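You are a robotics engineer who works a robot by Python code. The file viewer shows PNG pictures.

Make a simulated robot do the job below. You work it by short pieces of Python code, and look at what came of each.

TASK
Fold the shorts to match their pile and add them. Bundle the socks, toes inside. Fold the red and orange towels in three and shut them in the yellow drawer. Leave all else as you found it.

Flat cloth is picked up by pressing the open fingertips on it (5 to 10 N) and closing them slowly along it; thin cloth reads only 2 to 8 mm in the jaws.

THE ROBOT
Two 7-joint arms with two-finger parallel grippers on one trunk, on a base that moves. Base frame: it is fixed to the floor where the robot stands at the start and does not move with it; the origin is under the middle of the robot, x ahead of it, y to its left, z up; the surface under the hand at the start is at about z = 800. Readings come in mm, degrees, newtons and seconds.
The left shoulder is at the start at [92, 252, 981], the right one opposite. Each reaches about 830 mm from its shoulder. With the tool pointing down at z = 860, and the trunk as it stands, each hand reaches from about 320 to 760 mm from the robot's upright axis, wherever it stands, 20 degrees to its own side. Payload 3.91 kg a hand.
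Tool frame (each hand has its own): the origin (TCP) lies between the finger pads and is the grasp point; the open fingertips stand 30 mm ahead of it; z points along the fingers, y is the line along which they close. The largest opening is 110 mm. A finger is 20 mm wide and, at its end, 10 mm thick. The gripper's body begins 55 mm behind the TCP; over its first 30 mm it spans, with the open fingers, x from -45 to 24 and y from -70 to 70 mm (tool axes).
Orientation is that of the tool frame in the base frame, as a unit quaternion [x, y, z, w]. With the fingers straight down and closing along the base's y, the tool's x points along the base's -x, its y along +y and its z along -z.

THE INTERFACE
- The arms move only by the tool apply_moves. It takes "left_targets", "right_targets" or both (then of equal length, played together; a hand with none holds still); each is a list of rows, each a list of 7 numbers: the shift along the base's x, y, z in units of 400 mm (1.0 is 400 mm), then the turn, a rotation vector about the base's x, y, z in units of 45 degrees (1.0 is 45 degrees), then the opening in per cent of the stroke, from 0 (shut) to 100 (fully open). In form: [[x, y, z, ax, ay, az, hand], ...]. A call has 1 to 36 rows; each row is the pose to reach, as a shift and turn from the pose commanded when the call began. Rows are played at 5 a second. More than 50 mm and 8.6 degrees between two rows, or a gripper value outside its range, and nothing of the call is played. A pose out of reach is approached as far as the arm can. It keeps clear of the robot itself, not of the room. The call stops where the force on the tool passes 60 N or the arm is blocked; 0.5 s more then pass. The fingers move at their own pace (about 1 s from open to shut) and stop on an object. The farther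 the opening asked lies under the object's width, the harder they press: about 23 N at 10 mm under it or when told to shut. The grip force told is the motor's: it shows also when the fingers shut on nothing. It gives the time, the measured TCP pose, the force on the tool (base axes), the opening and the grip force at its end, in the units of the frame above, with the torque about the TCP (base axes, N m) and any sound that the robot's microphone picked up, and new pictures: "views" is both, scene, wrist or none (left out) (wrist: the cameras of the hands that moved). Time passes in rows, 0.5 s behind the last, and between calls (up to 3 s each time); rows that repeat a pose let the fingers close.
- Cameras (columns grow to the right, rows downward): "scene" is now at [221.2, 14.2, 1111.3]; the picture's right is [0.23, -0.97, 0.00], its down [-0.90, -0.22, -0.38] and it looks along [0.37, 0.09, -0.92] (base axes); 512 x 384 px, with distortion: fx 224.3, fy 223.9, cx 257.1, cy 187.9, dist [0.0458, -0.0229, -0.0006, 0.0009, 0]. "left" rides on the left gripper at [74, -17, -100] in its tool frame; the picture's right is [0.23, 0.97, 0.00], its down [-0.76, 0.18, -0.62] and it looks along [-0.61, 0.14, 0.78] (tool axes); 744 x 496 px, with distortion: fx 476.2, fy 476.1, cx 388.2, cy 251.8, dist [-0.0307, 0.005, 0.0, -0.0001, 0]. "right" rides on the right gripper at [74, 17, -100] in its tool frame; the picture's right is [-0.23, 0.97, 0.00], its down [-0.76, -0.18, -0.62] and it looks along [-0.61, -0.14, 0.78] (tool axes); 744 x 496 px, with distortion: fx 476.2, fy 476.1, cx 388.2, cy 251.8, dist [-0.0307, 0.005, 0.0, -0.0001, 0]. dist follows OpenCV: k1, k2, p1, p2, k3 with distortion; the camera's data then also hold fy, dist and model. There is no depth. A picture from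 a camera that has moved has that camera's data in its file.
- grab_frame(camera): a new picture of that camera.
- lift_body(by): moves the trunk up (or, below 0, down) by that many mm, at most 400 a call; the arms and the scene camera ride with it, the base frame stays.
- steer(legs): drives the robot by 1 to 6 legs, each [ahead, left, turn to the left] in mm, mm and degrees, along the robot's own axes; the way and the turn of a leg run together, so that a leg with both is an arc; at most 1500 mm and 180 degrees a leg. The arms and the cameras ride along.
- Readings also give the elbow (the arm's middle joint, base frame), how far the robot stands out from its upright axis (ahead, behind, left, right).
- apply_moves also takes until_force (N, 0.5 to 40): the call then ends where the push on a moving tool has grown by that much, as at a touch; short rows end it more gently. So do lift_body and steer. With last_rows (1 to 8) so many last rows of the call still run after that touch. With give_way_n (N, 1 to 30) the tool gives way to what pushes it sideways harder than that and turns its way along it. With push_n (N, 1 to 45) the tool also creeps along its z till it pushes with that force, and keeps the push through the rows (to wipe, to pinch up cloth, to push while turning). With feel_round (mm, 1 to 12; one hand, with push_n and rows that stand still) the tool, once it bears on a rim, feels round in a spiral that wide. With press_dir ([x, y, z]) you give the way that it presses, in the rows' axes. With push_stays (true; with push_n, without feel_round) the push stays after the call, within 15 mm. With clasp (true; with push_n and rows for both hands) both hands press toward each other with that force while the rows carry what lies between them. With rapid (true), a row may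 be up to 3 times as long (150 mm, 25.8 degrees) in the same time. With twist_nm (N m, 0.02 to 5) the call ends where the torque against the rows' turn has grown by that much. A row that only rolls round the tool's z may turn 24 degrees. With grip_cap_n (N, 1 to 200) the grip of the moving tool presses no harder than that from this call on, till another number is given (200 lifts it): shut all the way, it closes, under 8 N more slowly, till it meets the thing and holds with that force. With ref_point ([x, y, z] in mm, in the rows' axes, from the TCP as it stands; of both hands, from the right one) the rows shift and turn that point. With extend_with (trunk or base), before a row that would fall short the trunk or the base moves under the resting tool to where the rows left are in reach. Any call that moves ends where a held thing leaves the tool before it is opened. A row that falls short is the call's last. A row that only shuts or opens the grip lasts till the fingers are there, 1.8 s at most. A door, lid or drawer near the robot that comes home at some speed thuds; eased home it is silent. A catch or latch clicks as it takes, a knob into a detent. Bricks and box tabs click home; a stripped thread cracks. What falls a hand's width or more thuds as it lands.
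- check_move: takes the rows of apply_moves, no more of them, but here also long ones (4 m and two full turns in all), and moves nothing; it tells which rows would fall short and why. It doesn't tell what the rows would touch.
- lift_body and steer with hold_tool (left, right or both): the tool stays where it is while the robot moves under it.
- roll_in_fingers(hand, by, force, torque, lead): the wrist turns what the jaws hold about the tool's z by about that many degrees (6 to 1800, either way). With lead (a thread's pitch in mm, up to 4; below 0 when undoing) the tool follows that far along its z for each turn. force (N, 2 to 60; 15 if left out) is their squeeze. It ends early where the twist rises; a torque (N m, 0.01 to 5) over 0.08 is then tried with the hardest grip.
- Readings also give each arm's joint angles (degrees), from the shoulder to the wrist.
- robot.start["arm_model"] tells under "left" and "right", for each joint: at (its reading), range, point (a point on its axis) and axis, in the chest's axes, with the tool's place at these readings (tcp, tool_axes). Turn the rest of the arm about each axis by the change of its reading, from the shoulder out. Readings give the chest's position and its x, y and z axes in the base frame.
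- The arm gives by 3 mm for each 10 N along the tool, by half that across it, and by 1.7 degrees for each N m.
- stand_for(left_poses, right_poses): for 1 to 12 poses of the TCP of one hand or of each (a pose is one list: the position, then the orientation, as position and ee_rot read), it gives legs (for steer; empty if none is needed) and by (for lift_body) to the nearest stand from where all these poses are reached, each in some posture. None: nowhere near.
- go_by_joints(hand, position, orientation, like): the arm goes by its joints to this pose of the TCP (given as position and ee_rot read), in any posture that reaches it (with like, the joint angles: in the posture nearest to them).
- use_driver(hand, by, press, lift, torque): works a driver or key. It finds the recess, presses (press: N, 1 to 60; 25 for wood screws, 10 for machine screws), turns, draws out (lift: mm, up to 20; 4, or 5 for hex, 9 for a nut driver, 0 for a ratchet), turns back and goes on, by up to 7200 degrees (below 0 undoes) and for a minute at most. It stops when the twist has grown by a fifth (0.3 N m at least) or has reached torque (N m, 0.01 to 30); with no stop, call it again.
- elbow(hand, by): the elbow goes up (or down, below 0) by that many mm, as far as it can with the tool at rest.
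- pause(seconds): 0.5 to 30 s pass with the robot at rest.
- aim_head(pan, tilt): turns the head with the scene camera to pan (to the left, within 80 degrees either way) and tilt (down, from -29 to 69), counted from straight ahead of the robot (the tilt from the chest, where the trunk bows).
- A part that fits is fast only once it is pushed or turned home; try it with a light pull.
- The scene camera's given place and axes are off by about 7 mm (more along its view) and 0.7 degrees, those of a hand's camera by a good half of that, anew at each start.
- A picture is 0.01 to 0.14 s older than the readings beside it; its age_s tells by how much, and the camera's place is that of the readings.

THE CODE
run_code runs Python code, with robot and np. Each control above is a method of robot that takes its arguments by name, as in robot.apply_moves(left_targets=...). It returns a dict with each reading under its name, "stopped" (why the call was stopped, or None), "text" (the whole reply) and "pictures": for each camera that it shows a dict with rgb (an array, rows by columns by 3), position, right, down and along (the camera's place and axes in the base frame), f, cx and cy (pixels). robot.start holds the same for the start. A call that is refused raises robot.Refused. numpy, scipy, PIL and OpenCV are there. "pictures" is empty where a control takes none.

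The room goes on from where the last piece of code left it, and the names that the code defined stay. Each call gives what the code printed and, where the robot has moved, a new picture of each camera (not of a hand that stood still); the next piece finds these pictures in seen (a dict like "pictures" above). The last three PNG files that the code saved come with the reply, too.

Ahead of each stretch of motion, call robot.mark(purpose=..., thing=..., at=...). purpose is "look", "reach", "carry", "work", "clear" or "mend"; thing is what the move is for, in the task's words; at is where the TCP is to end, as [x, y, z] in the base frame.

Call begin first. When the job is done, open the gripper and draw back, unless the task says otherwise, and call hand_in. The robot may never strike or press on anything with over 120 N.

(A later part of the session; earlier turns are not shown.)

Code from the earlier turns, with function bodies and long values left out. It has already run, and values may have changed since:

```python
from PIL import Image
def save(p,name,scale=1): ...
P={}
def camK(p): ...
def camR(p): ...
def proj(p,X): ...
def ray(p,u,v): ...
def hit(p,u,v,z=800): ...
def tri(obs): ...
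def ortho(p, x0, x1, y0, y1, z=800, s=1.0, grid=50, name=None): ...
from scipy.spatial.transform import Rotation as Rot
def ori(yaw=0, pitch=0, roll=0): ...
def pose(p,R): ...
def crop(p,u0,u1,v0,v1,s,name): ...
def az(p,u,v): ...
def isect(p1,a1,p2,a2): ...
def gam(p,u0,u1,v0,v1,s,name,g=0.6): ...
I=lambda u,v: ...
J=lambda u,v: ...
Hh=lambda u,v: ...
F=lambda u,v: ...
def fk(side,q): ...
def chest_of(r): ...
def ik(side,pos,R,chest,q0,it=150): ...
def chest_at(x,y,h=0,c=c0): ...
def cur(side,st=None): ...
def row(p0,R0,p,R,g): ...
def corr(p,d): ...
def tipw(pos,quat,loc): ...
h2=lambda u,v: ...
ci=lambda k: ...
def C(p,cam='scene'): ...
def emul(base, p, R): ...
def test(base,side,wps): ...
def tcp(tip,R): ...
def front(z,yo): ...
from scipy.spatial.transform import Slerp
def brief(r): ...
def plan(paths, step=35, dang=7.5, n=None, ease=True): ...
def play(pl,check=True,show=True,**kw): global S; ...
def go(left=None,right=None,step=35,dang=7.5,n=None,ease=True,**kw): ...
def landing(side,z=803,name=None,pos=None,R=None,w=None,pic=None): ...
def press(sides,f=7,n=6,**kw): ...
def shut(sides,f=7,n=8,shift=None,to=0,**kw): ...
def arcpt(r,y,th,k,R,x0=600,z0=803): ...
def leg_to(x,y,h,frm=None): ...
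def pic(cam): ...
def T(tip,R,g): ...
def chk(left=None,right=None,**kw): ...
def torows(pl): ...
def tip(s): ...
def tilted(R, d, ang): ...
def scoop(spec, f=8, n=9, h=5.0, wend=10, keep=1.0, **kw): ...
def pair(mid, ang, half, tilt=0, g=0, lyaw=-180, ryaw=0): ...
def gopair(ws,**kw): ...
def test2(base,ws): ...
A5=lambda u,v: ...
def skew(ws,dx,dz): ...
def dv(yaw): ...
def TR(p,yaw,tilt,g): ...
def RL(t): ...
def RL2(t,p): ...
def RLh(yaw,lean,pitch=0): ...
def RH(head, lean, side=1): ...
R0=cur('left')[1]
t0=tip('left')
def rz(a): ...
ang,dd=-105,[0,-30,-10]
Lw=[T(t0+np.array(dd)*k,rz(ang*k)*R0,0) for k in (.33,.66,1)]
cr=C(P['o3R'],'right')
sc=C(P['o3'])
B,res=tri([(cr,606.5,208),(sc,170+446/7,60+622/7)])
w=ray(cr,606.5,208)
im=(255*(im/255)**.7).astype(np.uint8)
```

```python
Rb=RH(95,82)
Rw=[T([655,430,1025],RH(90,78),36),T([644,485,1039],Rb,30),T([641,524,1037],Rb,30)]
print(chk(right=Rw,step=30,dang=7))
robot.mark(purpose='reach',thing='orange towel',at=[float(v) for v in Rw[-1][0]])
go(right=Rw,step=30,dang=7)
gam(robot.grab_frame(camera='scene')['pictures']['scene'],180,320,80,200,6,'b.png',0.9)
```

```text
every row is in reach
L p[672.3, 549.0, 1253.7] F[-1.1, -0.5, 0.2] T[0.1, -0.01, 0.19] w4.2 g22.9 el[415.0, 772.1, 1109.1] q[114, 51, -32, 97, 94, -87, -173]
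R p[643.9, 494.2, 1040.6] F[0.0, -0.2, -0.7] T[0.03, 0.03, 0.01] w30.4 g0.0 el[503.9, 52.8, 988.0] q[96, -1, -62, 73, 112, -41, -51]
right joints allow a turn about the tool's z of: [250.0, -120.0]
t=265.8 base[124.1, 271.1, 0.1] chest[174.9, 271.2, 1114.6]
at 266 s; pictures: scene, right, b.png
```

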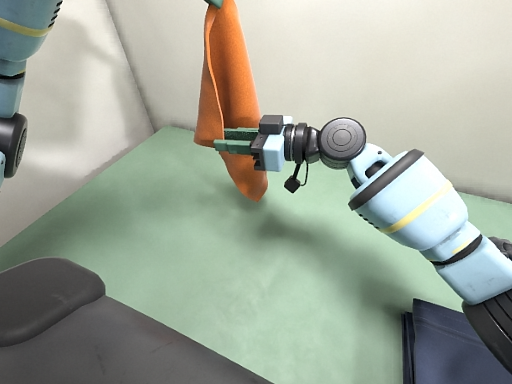

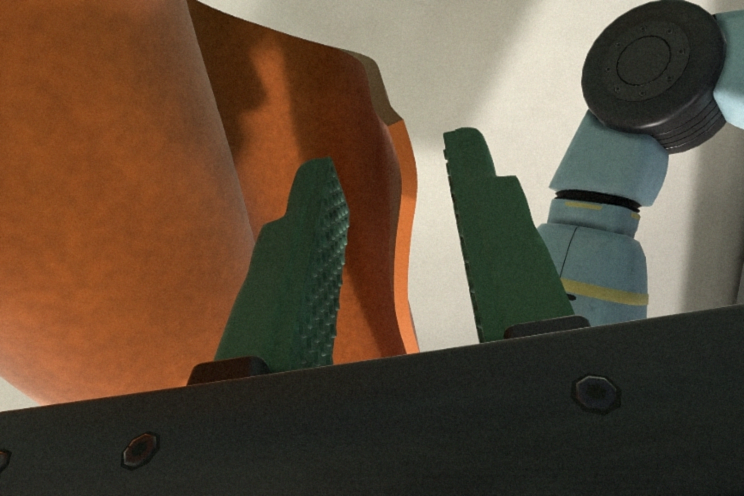

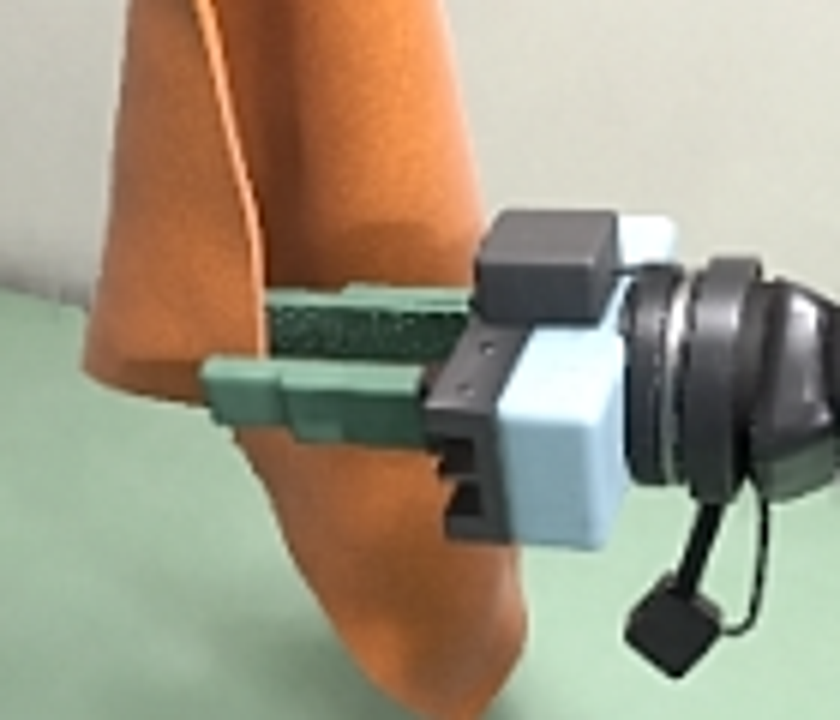

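```python
sc=C(seen['scene']); cr=C(seen['right'],'right'); p,R=cur('right')
def hitx(c,u,v,x):
    w=ray(c,u,v);o=np.array(c['position']); return o+w*(x-o[0])/w[0]
E=hitx(sc,223.8,135,641); print(E,R.inv().apply(E-p))
w=R.inv().apply(ray(cr,396,122)); o=R.inv().apply(np.array(cr['position'])-p)
for z in (5,10,15,20,25): print((o+w*(z-o[2])/w[2]).round(1))
print((proj(sc,[p+R.apply([-10,s*25,30]) for s in (1,-1)])-[180,80])*6)
```

```text
[ 641.   518.2 1048.8] [-11.4   0.7  22.8]
[26.8  4.8  5. ]
[24.7  4.5 10. ]
[22.6  4.1 15. ]
[20.5  3.8 20. ]
[18.4  3.5 25. ]
[[211.6 374. ]
 [275.  292.8]]
at 266 s; pictures: none, as the robot has not moved
```

```python
t=tip('right')+R.apply([5,2,10])
robot.mark(purpose='reach',thing='orange towel',at=[float(v) for v in tcp(t,Rb)])
pl=plan({'right':[T(t,Rb,24)]},n=2,ease=False); pl['right']+=[T(t,Rb,12),T(t,Rb,0),T(t,Rb,0)]
play(pl)
```

```text
L p[672.2, 549.1, 1253.7] F[-1.1, -0.2, 0.4] T[0.09, 0.0, 0.17] w4.2 g22.8 el[415.0, 772.1, 1109.1] q[114, 51, -32, 97, 94, -87, -173]
R p[640.6, 503.7, 1034.8] F[0.2, 0.2, -0.5] T[0.0, 0.01, 0.07] w2.9 g23.3 el[501.9, 60.0, 986.1] q[96, -2, -63, 72, 111, -40, -51]
right joints allow a turn about the tool's z of: [250.0, -120.0]
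t=267.6 base[124.1, 271.1, 0.1] chest[174.9, 271.2, 1114.6]
at 268 s; pictures: scene, right
```

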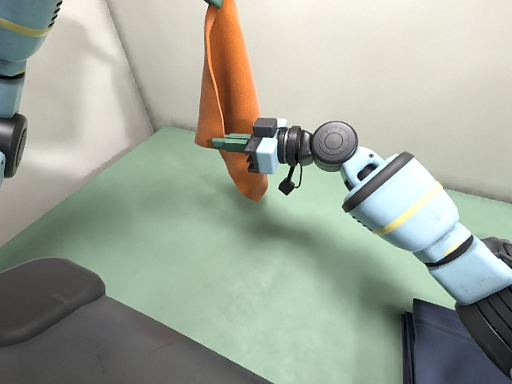

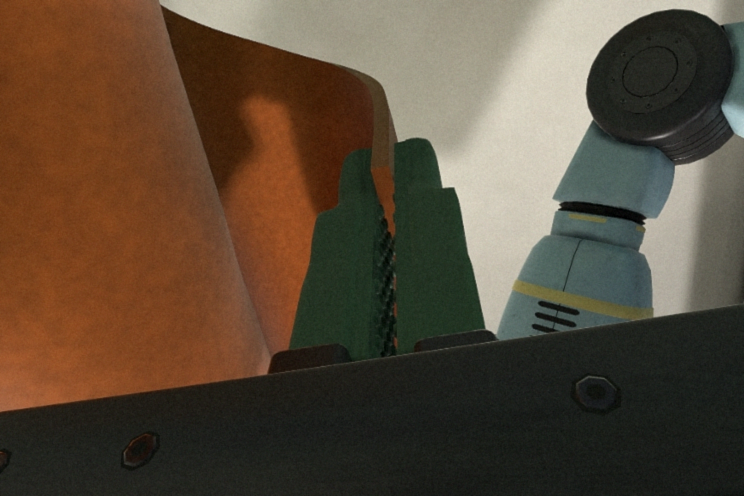

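```python
tl,tr=tip('left'),tip('right'); Rl0,Rr0=cur('left')[1],cur('right')[1]; D0=np.linalg.norm(tl-tr); print(tl,tr,D0)
def swing(midf,tilt,half,nw=5):
    (pl,Rl1,_),(pr,Rr1,_)=pair(midf,90,half,tilt)
    m0=(tl+tr)/2; u0=(tl-tr)/D0; u1=np.array([0,1.,0]); ax=np.cross(u0,u1); th=np.arccos(u0@u1); ax/=np.linalg.norm(ax)
    sl=Slerp([0,.6,1],Rot.concatenate([Rl0,RLh(-135,35,10),Rl1])); sr=Slerp([0,1],Rot.concatenate([Rr0,Rr1]))
    L=[];Rw=[]
    for k in np.linspace(0,1,nw+1)[1:]:
        m=m0+(np.array(midf)-m0)*k+np.array([0,0,25*np.sin(np.pi*k)]); u=Rot.from_rotvec(ax*th*k).apply(u0); h=D0/2+(half-D0/2)*k-8*np.sin(np.pi*k)
        L.append(T(m+u*h,sl(k),0)); Rw.append(T(m-u*h,sr(k),0))
    return L,Rw
for tilt in (-25,-35):
    L,Rw=swing([715,290,1135],tilt,105); print(tilt,chk(left=L,right=Rw,step=35,dang=7))
pl=plan({'left':L,'right':Rw},35,7); print(len(pl['left']))
for a,b in list(zip(pl['left'],pl['right']))[::2]:
    print((a[0]+a[1].apply([0,0,30])).round(),np.round(a[1].apply([0,0,1]),2),(b[0]+b[1].apply([0,0,30])).round(),np.round(b[1].apply([0,0,1]),2),round(np.linalg.norm(a[0]+a[1].apply([0,0,30])-b[0]-b[1].apply([0,0,30]))))
```

```text
[ 689.5  531.  1237.2] [ 638.1  533.3 1030.7] 212.8246450299628
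-25 every row is in reach
-35 every row is in reach
23
[ 690.  529. 1239.] [ 0.6 -0.6 -0.6] [ 639.  524. 1033.] [-0.1  1.  -0.2] 211
[ 694.  522. 1242.] [ 0.7 -0.4 -0.6] [ 645.  486. 1045.] [-0.   0.9 -0.3] 207
[ 698.  513. 1243.] [ 0.7 -0.3 -0.6] [ 651.  449. 1056.] [ 0.1  0.9 -0.4] 202
[ 701.  504. 1240.] [ 0.8 -0.1 -0.7] [ 658.  414. 1069.] [ 0.1  0.8 -0.5] 198
[ 703.  493. 1236.] [ 0.7  0.1 -0.7] [ 665.  379. 1080.] [ 0.2  0.8 -0.6] 196
[ 707.  480. 1228.] [ 0.7  0.2 -0.7] [ 672.  345. 1091.] [ 0.2  0.7 -0.7] 195
[ 709.  468. 1217.] [ 0.6  0.4 -0.7] [ 679.  313. 1101.] [ 0.3  0.6 -0.8] 195
[ 710.  454. 1203.] [ 0.5  0.3 -0.8] [ 687.  283. 1109.] [ 0.4  0.5 -0.8] 197
[ 712.  441. 1187.] [ 0.5  0.2 -0.8] [ 694.  255. 1116.] [ 0.4  0.3 -0.8] 200
[ 713.  425. 1170.] [ 0.5  0.1 -0.8] [ 701.  229. 1123.] [ 0.5  0.2 -0.8] 203
[ 714.  408. 1151.] [ 0.6  0.1 -0.8] [ 709.  203. 1130.] [ 0.5  0.1 -0.8] 207
[ 715.  395. 1135.] [ 0.6 -0.  -0.8] [ 715.  185. 1135.] [ 0.6 -0.  -0.8] 210
at 268 s; pictures: scene
```

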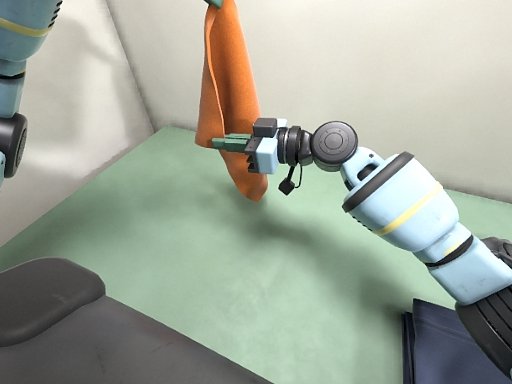

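```python
def swing(midf,tilt,half,nw=5):
    (pl,Rl1,_),(pr,Rr1,_)=pair(midf,90,half,tilt)
    m0=(tl+tr)/2; u0=(tl-tr)/D0; u1=np.array([0,1.,0]); ax=np.cross(u0,u1); th=np.arccos(u0@u1); ax/=np.linalg.norm(ax)
    sl=Slerp([0,.6,1],Rot.concatenate([Rl0,ori(-138,38,8),Rl1])); sr=Slerp([0,1],Rot.concatenate([Rr0,Rr1]))
    L=[];Rw=[]
    for k in np.linspace(0,1,nw+1)[1:]:
        m=m0+(np.array(midf)-m0)*k+np.array([0,0,25*np.sin(np.pi*k)]); u=Rot.from_rotvec(ax*th*k).apply(u0); h=D0/2+(half-D0/2)*k-6*np.sin(np.pi*k)
        L.append(T(m+u*h,sl(k),0)); Rw.append(T(m-u*h,sr(k),0))
    return L,Rw
L,Rw=swing([715,290,1140],-30,105)
robot.mark(purpose='work',thing='orange towel',at=[float(v) for v in L[-1][0]])
go(left=L,right=Rw,step=35,dang=7)
S=robot.aim_head(pan=0,tilt=42)
gam(S['pictures']['scene'],150,370,40,260,4,'a.png',0.9)
```

```text
L p[700.1, 395.1, 1165.0] F[-1.2, 0.4, -0.5] T[-0.02, -0.15, -0.09] w4.4 g23.2 el[485.2, 650.0, 1202.9] q[137, 27, -74, 92, 79, -100, -28]
R p[700.6, 184.3, 1166.0] F[-0.2, 0.2, -0.3] T[-0.01, 0.02, -0.02] w2.9 g23.3 el[472.1, -82.8, 1255.1] q[148, 23, -89, 88, 89, -90, -24]
left joints allow a turn about the tool's z of: [140.0, -200.0]
right joints allow a turn about the tool's z of: [190.0, -140.0]
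t=273.0 base[124.1, 271.1, 0.1] chest[175.2, 271.4, 1113.2]
at 274 s; pictures: scene, right, left, a.png
```

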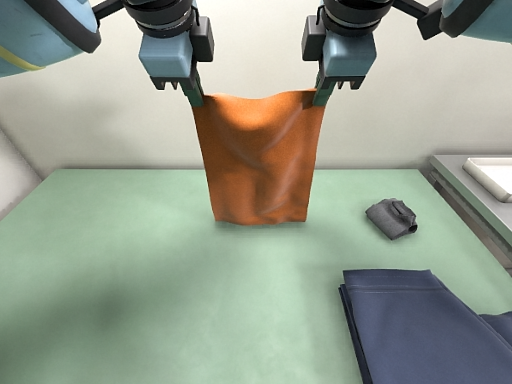

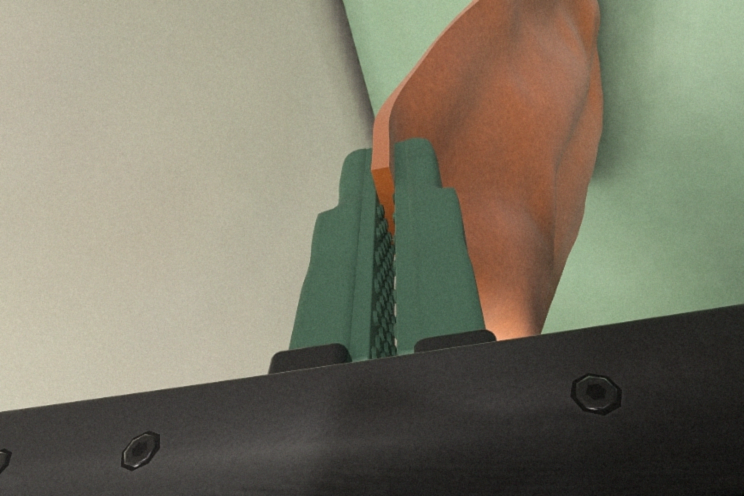

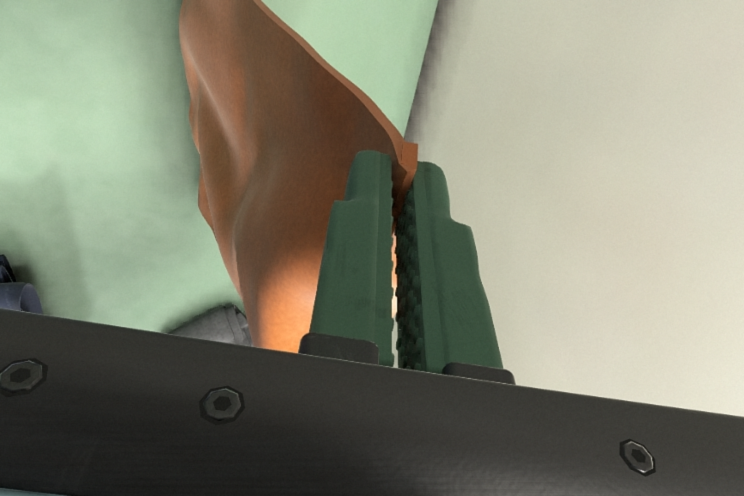

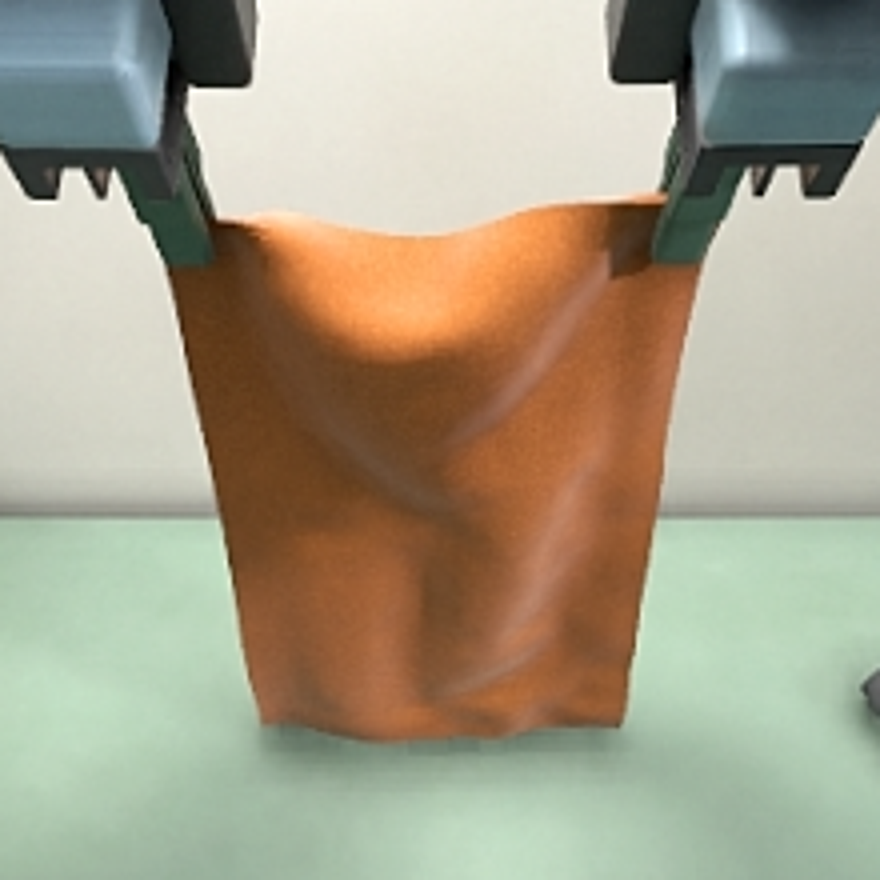

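```python
sc=C(seen['scene']); print(np.round(sc['position']))
for x in (700,715,730): print(x,hitx(sc,215.3,221,x).round(),hitx(sc,305.5,221.5,x).round())
cl=C(seen['left'],'left');cr=C(seen['right'],'right')
print(tri([(sc,305.5,221.5),(cl,199,203)]))
print(hitx(sc,150+168/4,40+265/4,712),hitx(sc,150+700/4,40+265/4,712),tip('left'),tip('right'))
for xs in (440,460,480):
  for tl_ in (-30,-15,0,15):
    print(xs,tl_,chk(*[[w] for w in pair([xs,290,905],90,108,tl_)],step=45,dang=8)[:100])
for xs in (480,500,520):
  for tl_ in (-35,-25):
    print(xs,tl_,chk(*[[w] for w in pair([xs,290,825],90,108,tl_)],step=45,dang=8)[:100])
```

```text
[ 334.  286. 1284.]
700 [700. 395. 841.] [700. 168. 843.]
715 [715. 400. 823.] [715. 163. 825.]
730 [730. 404. 804.] [730. 158. 807.]
(array([726.7, 159.8, 809.3]), [[-0.3, 0.4], [0.8, 1.0]])
[ 712.   401.5 1129.9] [ 712.   175.9 1131.5] [ 715.1  395.1 1139.1] [ 715.4  184.4 1139.9]
440 -30 left hand would fall short: row 8, 9, 10 (row 8: joint 4 at its end (1 is at the shoulder); short by
440 -15 left hand would fall short: row 9, 10 (row 9: joint 4 at its end (1 is at the shoulder); short by 26
440 0 every row is in reach
440 15 every row is in reach
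460 -30 left hand would fall short: row 8, 9, 10 (row 8: joint 4 at its end (1 is at the shoulder); short by
460 -15 left hand would fall short: row 10 (row 10: joint 4 at its end (1 is at the shoulder); short by 17.0
460 0 every row is in reach
460 15 every row is in reach
480 -30 left hand would fall short: row 8, 9 (row 8: joint 4 at its end (1 is at the shoulder); short by 40.
480 -15 every row is in reach
480 0 every row is in reach
480 15 every row is in reach
480 -35 left hand would fall short: row 9, 10, 11 (row 9: joint 4 at its end (1 is at the shoulder); short b
480 -25 left hand would fall short: row 10, 11 (row 10: joint 4 at its end (1 is at the shoulder); short by 
500 -35 left hand would fall short: row 10, 11 (row 10: joint 4 at its end (1 is at the shoulder); short by 
500 -25 every row is in reach
520 -35 every row is in reach
520 -25 every row is in reach
at 274 s; pictures: scene
```

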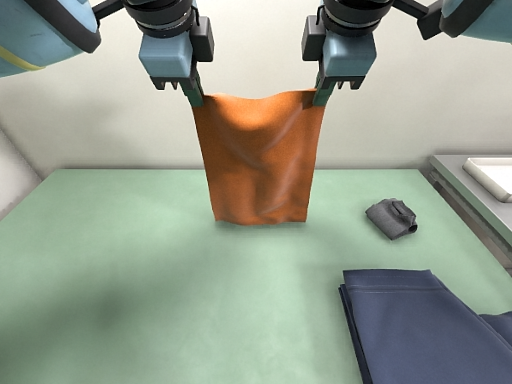

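```python
yc=288
ws=[pair([695,yc,1126],90,108,-29),pair([638,yc,1075],90,109,-21),pair([568,yc,1005],90,109,-11),pair([505,yc,942],90,109,-1),pair([482,yc,922],90,109,5)]
robot.mark(purpose='work',thing='orange towel',at=[float(v) for v in ws[-1][0][0]])
gopair(ws,step=26,dang=6)
P['o4']=robot.grab_frame(camera='scene')['pictures']['scene']
gam(P['o4'],150,370,140,360,4,'a.png',0.9)
ortho(C(P['o4']),400,800,100,480,z=804,s=2,name='b.png');
```

```text
L p[483.8, 397.3, 952.2] F[-0.4, -0.1, -0.1] T[0.0, -0.12, -0.01] w4.2 g22.8 el[474.0, 702.1, 1110.9] q[120, 38, -83, 128, 100, -95, 1]
R p[484.0, 179.1, 951.4] F[0.0, 0.2, -0.4] T[-0.03, -0.05, 0.01] w2.9 g22.9 el[487.1, -128.2, 1160.9] q[131, 31, -95, 125, 104, -85, 3]
left joints allow a turn about the tool's z of: [170.0, -170.0]
right joints allow a turn about the tool's z of: [190.0, -170.0]
t=277.6 base[124.2, 271.1, 0.1] chest[175.2, 271.4, 1113.3]
at 278 s; pictures: scene, right, left, a.png, b.png
```

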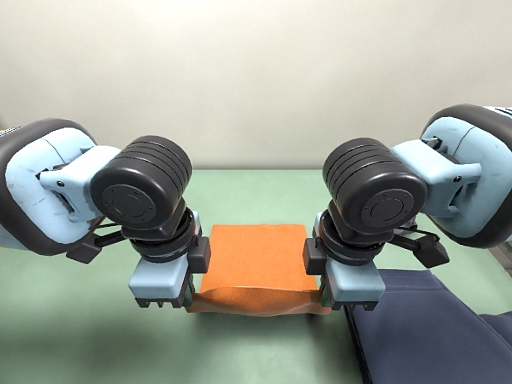

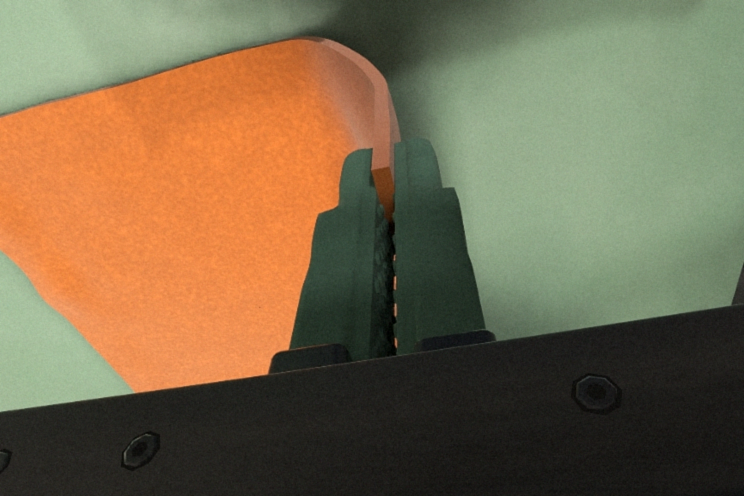

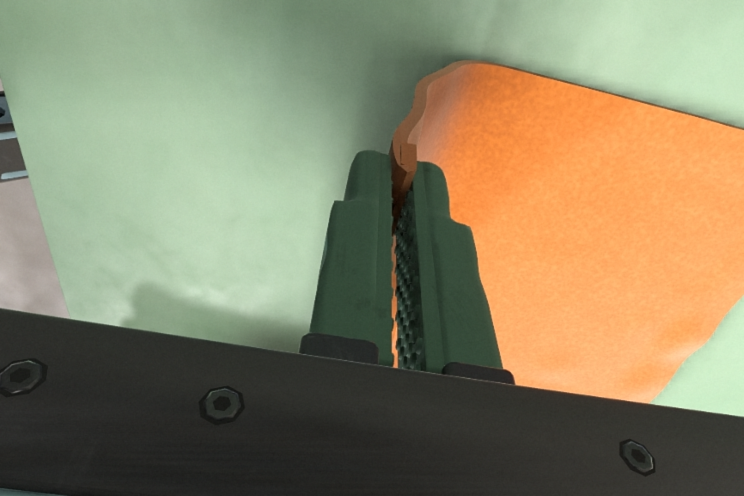

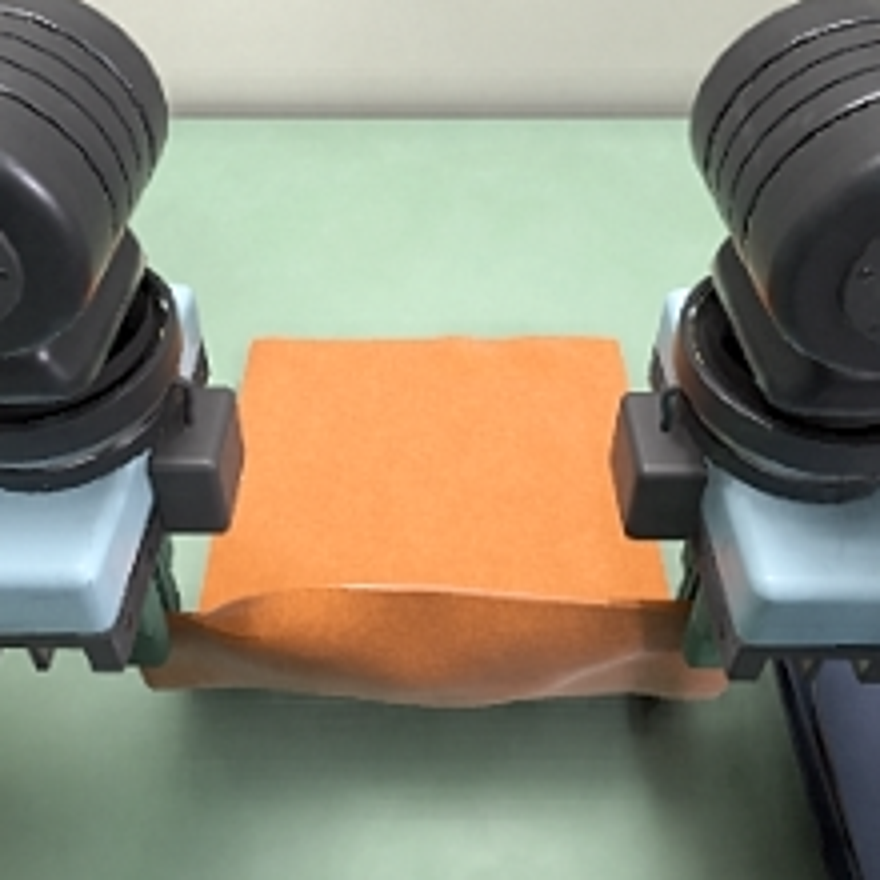

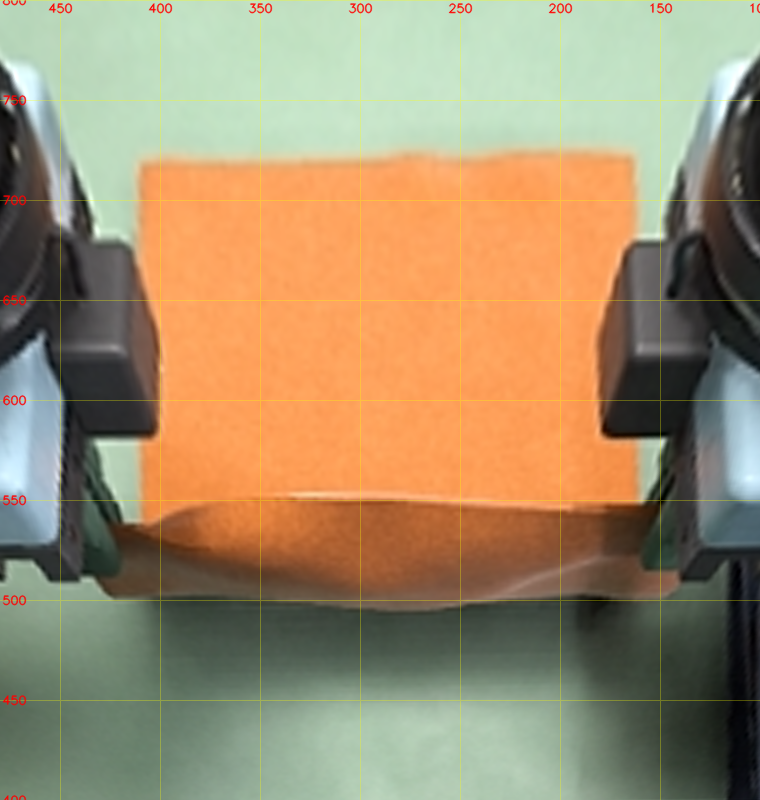

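```python
def hity(c,u,v,y):
    w=ray(c,u,v);o=np.array(c['position']); return o+w*(y-o[1])/w[1]
cl=C(seen['left'],'left');cr=C(seen['right'],'right')
print([hit(cr,u,v,804).round(1).tolist() for u,v in [(5,115),(130,83),(250,48),(300,39)]])
print([hit(cl,u,v,804).round(1).tolist() for u,v in [(740,130),(600,92),(490,65)]])
pts=np.array([hity(cr,u,v,y) for u,v,y in [(300,38,166),(325,39,166),(355,54,166),(378,80,167),(382,130,168),(381,167,168)]]); print(pts.round(1),np.linalg.norm(np.diff(pts,axis=0),axis=1).sum())
pts=np.array([hity(cl,u,v,y) for u,v,y in [(490,64,411),(460,62,411),(435,74,411),(420,95,411),(412,120,411),(398,140,411),(404,165,411)]]); print(pts.round(1),np.linalg.norm(np.diff(pts,axis=0),axis=1).sum())
gam(seen['right'],280,460,20,240,4,'a.png',0.8); gam(seen['left'],340,520,40,240,4,'b.png',0.8)
```

```text
[[664.5, 159.1, 804.0], [597.9, 160.3, 804.0], [535.9, 159.3, 804.0], [511.6, 161.2, 804.0]]
[[648.8, 411.2, 804.0], [572.3, 410.8, 804.0], [515.3, 409.5, 804.0]]
[[514.7 166.  778.1]
 [500.9 166.  794.9]
 [487.1 166.  835.8]
 [480.2 167.  873.7]
 [482.6 168.  915.7]
 [484.8 168.  938.2]] 168.10182331999263
[[514.5 411.  808.2]
 [499.2 411.  818.9]
 [487.7 411.  847.2]
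 [482.7 411.  877.1]
 [481.2 411.  902.2]
 [478.  411.  919.8]
 [480.9 411.  934.3]] 137.36335406478025
at 278 s; pictures: a.png, b.png
```

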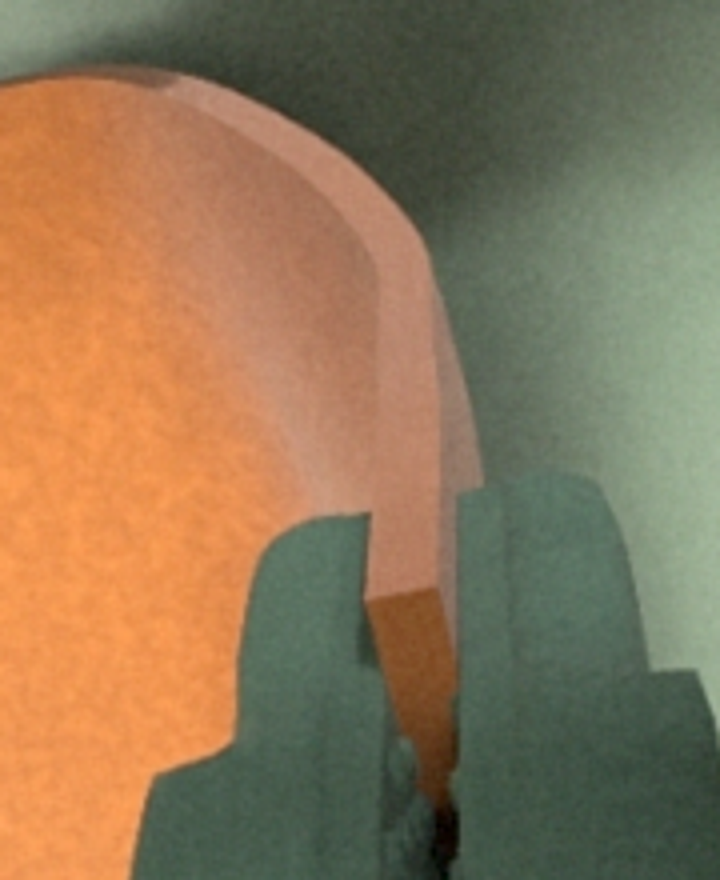

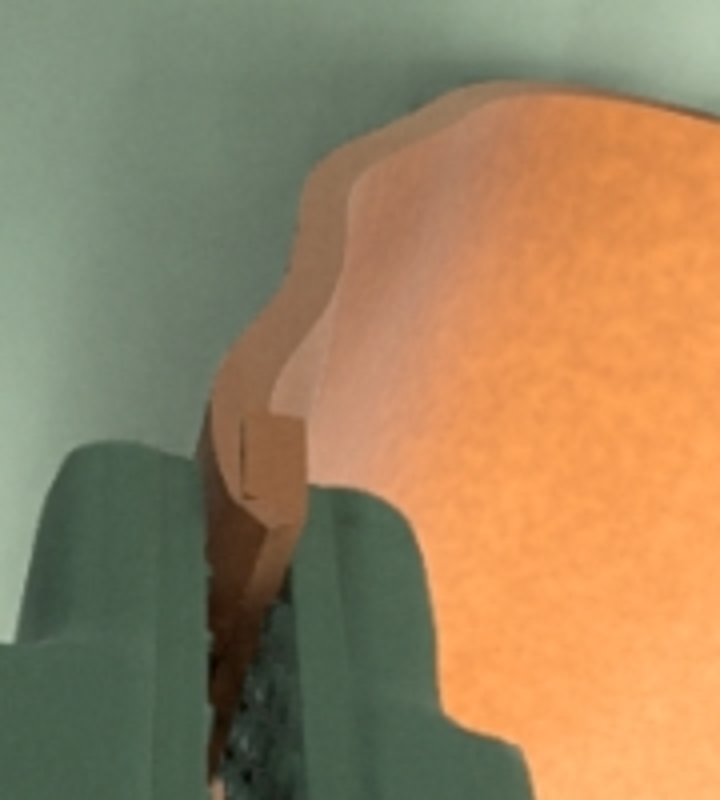

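```python
yc=286.5
ws=[pair([510,yc,912],90,110,15),pair([541,yc,885],90,110,26),pair([561,yc,850],90,110,35),pair([567,yc,823],90,110,40)]
robot.mark(purpose='work',thing='orange towel',at=[float(v) for v in ws[-1][0][0]])
gopair(ws,step=22,dang=6)
P['o5']=robot.grab_frame(camera='scene')['pictures']['scene']
ortho(C(P['o5']),400,800,100,480,z=808,s=2,name='b.png');
```

```text
L p[586.4, 396.5, 846.1] F[-0.1, 0.3, 0.6] T[-0.03, -0.13, 0.02] w4.2 g22.3 el[506.0, 624.1, 1045.1] q[109, 23, -93, 76, 115, -104, -35]
R p[586.4, 176.4, 846.4] F[-0.1, 0.2, -0.1] T[-0.03, -0.07, 0.0] w2.9 g23.3 el[515.1, -56.1, 1061.0] q[113, 18, -99, 73, 120, -100, -35]
left joints allow a turn about the tool's z of: [140.0, -230.0]
right joints allow a turn about the tool's z of: [230.0, -140.0]
t=280.0 base[124.1, 271.1, 0.1] chest[174.9, 271.5, 1113.4]
at 280 s; pictures: scene, right, left, b.png
```

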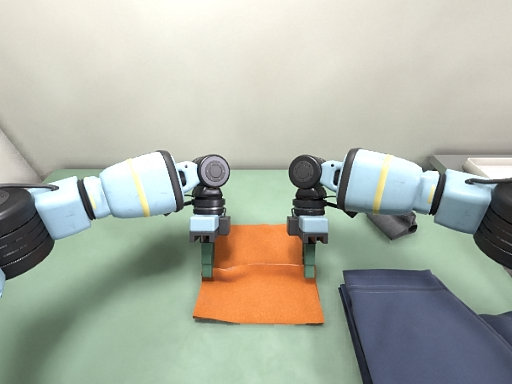

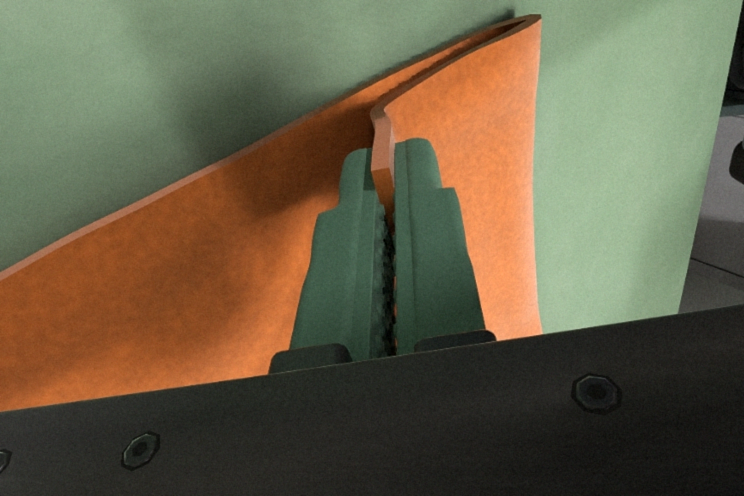

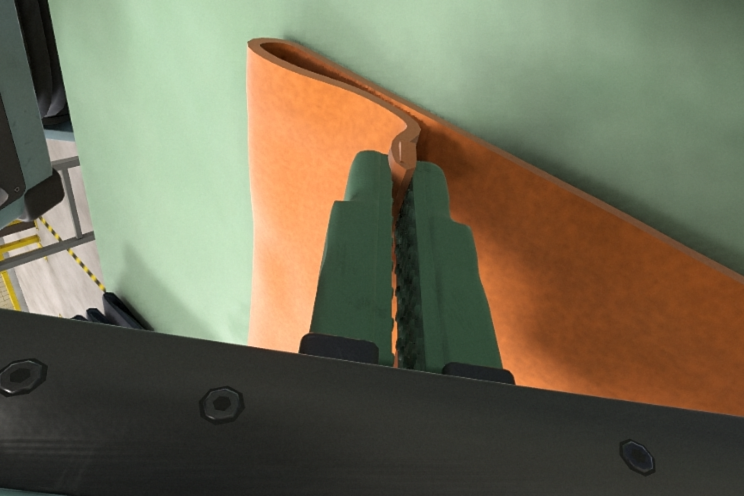

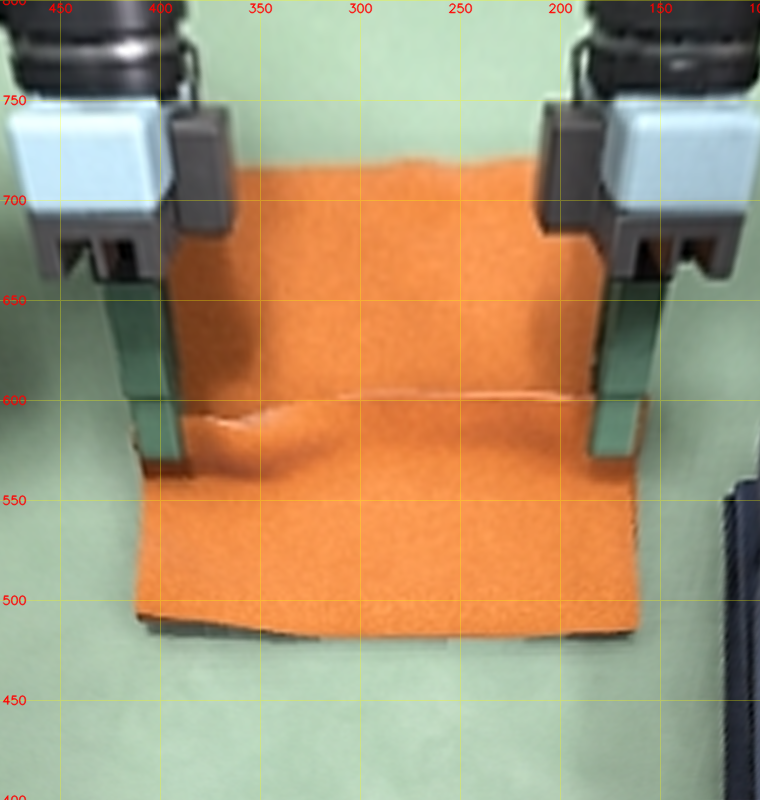

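```python
robot.mark(purpose='clear',thing='orange towel',at=[640,396,870])
ws=[pair([570,yc,824],90,110,40,16),pair([590,yc,824],90,110,33,18),pair([612,yc,829],90,110,25,20)]
pl1=plan({'left':[w[0] for w in ws+[pair([665,yc,850],90,110,12,32),pair([708,yc,835],90,110,3,36)]],'right':[w[1] for w in ws+[pair([665,yc,850],90,110,12,32),pair([711,yc,835],90,110,3,36)]]},28,7)
play(pl1)
for s,t,nm in (('left',[709,396,803],'a.png'),('right',[712,176.5,803],'b.png')):
    R=cur(s)[1]; landing(s,804,nm,pos=tcp(t,R),R=R,w=36,pic=S['pictures'][s] if s in S['pictures'] else robot.grab_frame(camera=s)['pictures'][s])
```

```text
L p[709.7, 396.0, 864.8] F[-0.3, 0.4, 0.2] T[-0.05, -0.03, 0.0] w35.3 g0.1 el[510.9, 621.0, 1085.0] q[116, 22, -94, 75, 91, -86, -37]
R p[712.7, 176.3, 865.0] F[-0.2, 0.3, -0.3] T[-0.03, -0.03, 0.02] w35.9 g0.0 el[520.1, -49.3, 1103.0] q[120, 17, -100, 71, 97, -83, -37]
left joints allow a turn about the tool's z of: [130.0, -210.0]
right joints allow a turn about the tool's z of: [210.0, -130.0]
t=282.0 base[124.2, 271.1, 0.1] chest[174.8, 271.3, 1113.9]
at 282 s; pictures: scene, right, left, a.png, b.png
```

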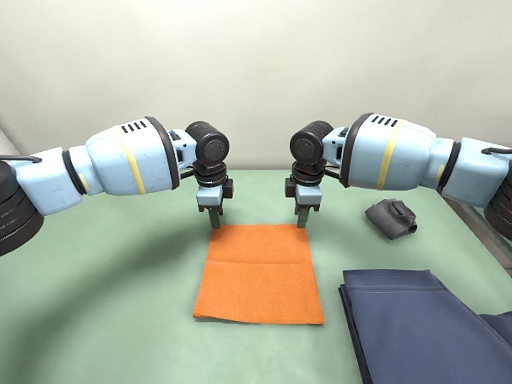

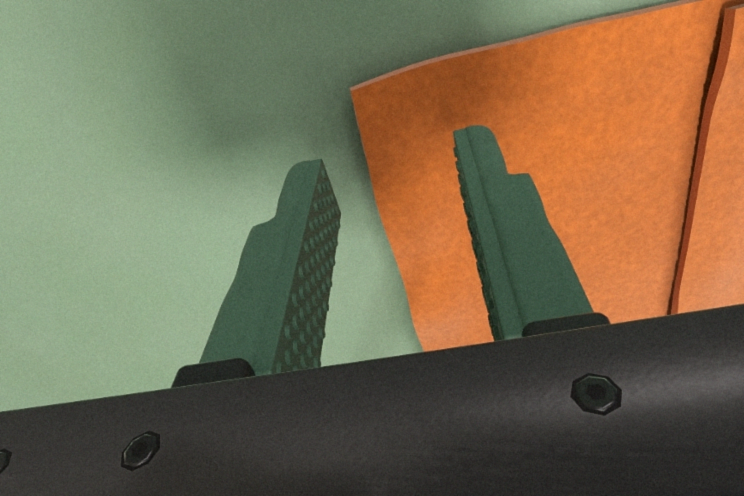

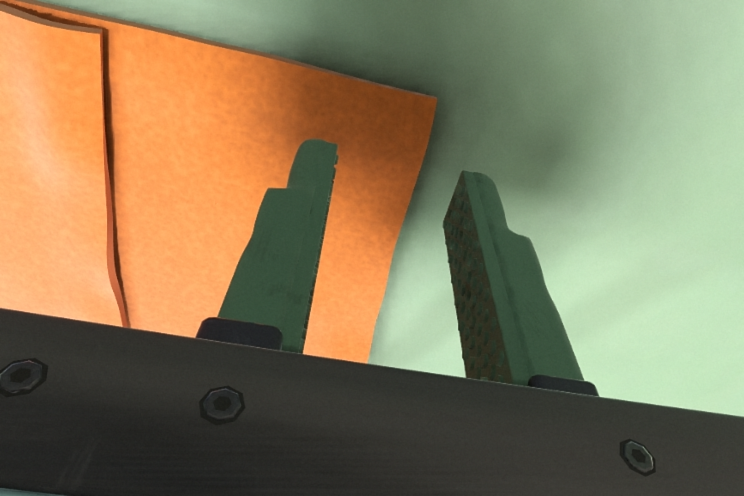

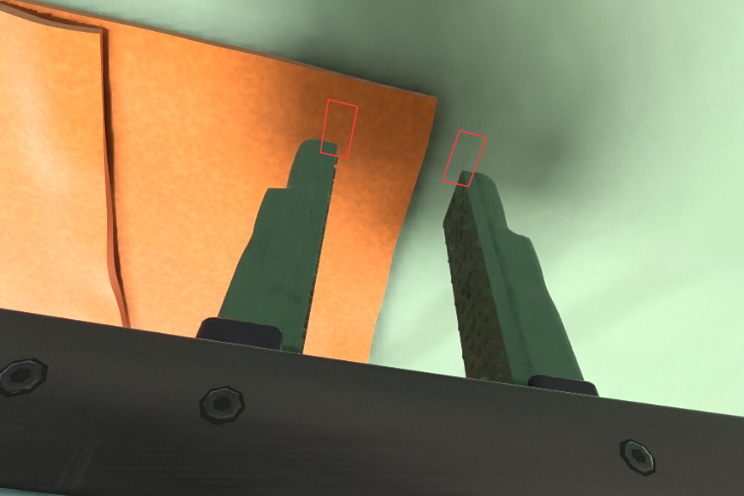

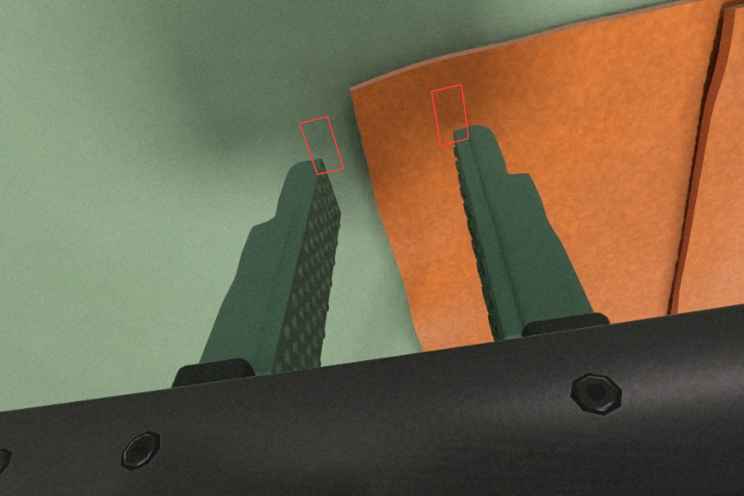

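```python
cl=C(seen['left'],'left');cr=C(seen['right'],'right')
print('L corner',hit(cl,437,98,805).round(1),'flap',hit(cl,101,33,809).round(1),hit(cl,106,200,809).round(1))
print('R corner',hit(cr,351,91,805).round(1),'flap',hit(cr,733,10,809).round(1),hit(cr,690,240,809).round(1))
RLp,RRp=cur('left')[1],cur('right')[1]
robot.mark(purpose='reach',thing='orange towel',at=[708,396,833])
go(left=[T([707,396.5,810],RLp,36)],right=[T([712,176,810],RRp,36)],step=25,show=False)
press(['left','right'],f=7,n=5,show=False); print(tip('left'),tip('right'))
scoop({'left':[-1,0],'right':[-1,0]},f=7,h=2.5,wend=7)
print(tip('left'),tip('right'))
```

```text
L corner [716.4 415.5 805. ] flap [608.4 412.  809. ] [601.6 347.2 809. ]
R corner [719.8 159.8 805. ] flap [598.5 161.9 809. ] [597.  253.6 809. ]
[707.1 396.5 802.2] [711.3 176.4 801.8]
L p[696.8, 396.1, 832.4] F[-0.3, -0.1, 7.4] T[-0.07, 0.05, 0.0] w4.2 g22.7 el[511.0, 615.9, 1063.2] q[112, 21, -93, 72, 92, -87, -39]
R p[701.4, 176.8, 831.8] F[0.1, -0.8, 7.4] T[-0.02, 0.08, 0.01] w6.9 g8.1 el[520.1, -41.0, 1078.0] q[116, 16, -100, 67, 98, -84, -39]
left joints allow a turn about the tool's z of: [130.0, -210.0]
right joints allow a turn about the tool's z of: [210.0, -130.0]
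t=291.3 base[124.1, 271.1, 0.1] chest[173.8, 271.2, 1113.9]
[692.6 396.  802.7] [697.  176.8 802.1]
at 291 s; pictures: scene, right, left
```

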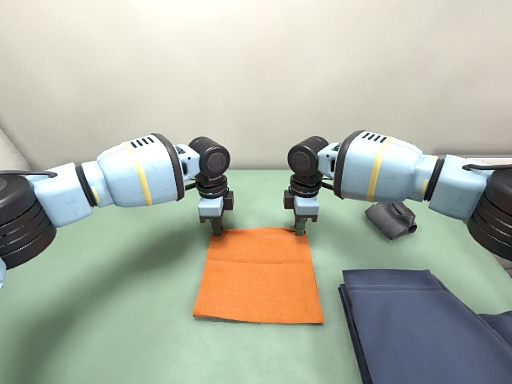

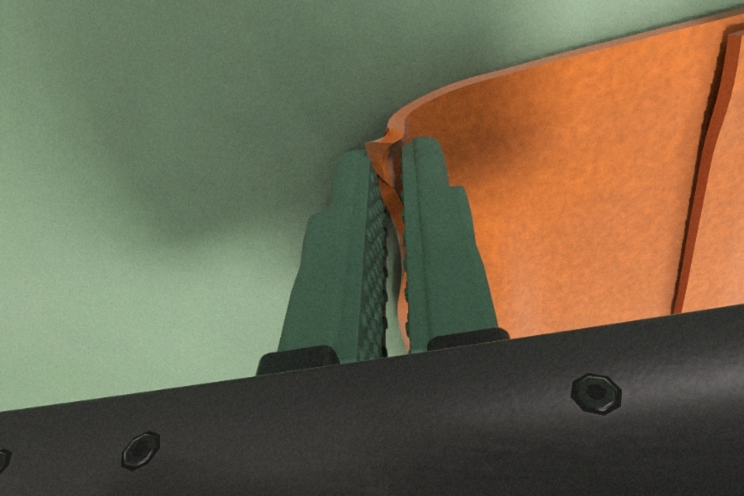

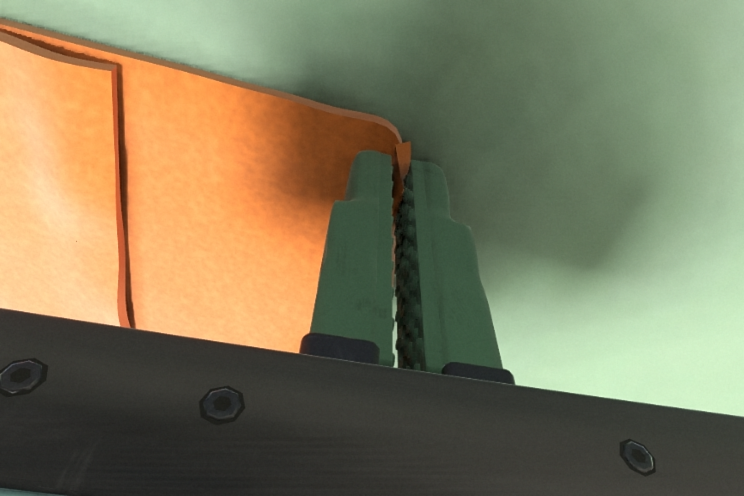

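```python
def pr2(x,z,tilt,g=0,dx=0,yl=396.5,yr=176.5):
    return (T([x+dx,yl,z],tilted(ori(-90),[-1,0],tilt),g),T([x,yr,z],tilted(ori(90),[-1,0],tilt),g))
ws=[pr2(694,812,9,dx=-3),pr2(684,845,9,dx=-3),pr2(655,880,6),pr2(610,895,-3,dx=2),pr2(565,879,-16,dx=4),pr2(538,852,-27,dx=6),pr2(528,830,-35,dx=7)]
robot.mark(purpose='work',thing='orange towel',at=[float(v) for v in ws[-1][0][0]])
gopair(ws,step=22,dang=6)
P['o6']=robot.grab_frame(camera='scene')['pictures']['scene']
ortho(C(P['o6']),400,800,100,480,z=812,s=2,name='b.png');
```

```text
L p[516.4, 396.1, 851.3] F[-1.0, -2.1, 0.5] T[-0.1, -0.02, -0.09] w3.4 g22.8 el[478.0, 692.0, 1062.0] q[113, 35, -107, 142, 37, -94, 20]
R p[509.6, 176.5, 852.3] F[-0.3, 2.6, 0.2] T[0.09, -0.03, 0.08] w4.8 g3.5 el[505.1, -101.0, 1101.0] q[122, 26, -114, 140, 42, -90, 31]
left joints allow a turn about the tool's z of: [230.0, -200.0]
right joints allow a turn about the tool's z of: [180.0, -240.0]
t=294.8 base[124.2, 271.1, 0.1] chest[175.2, 271.2, 1112.5]
at 295 s; pictures: scene, right, left, b.png
```

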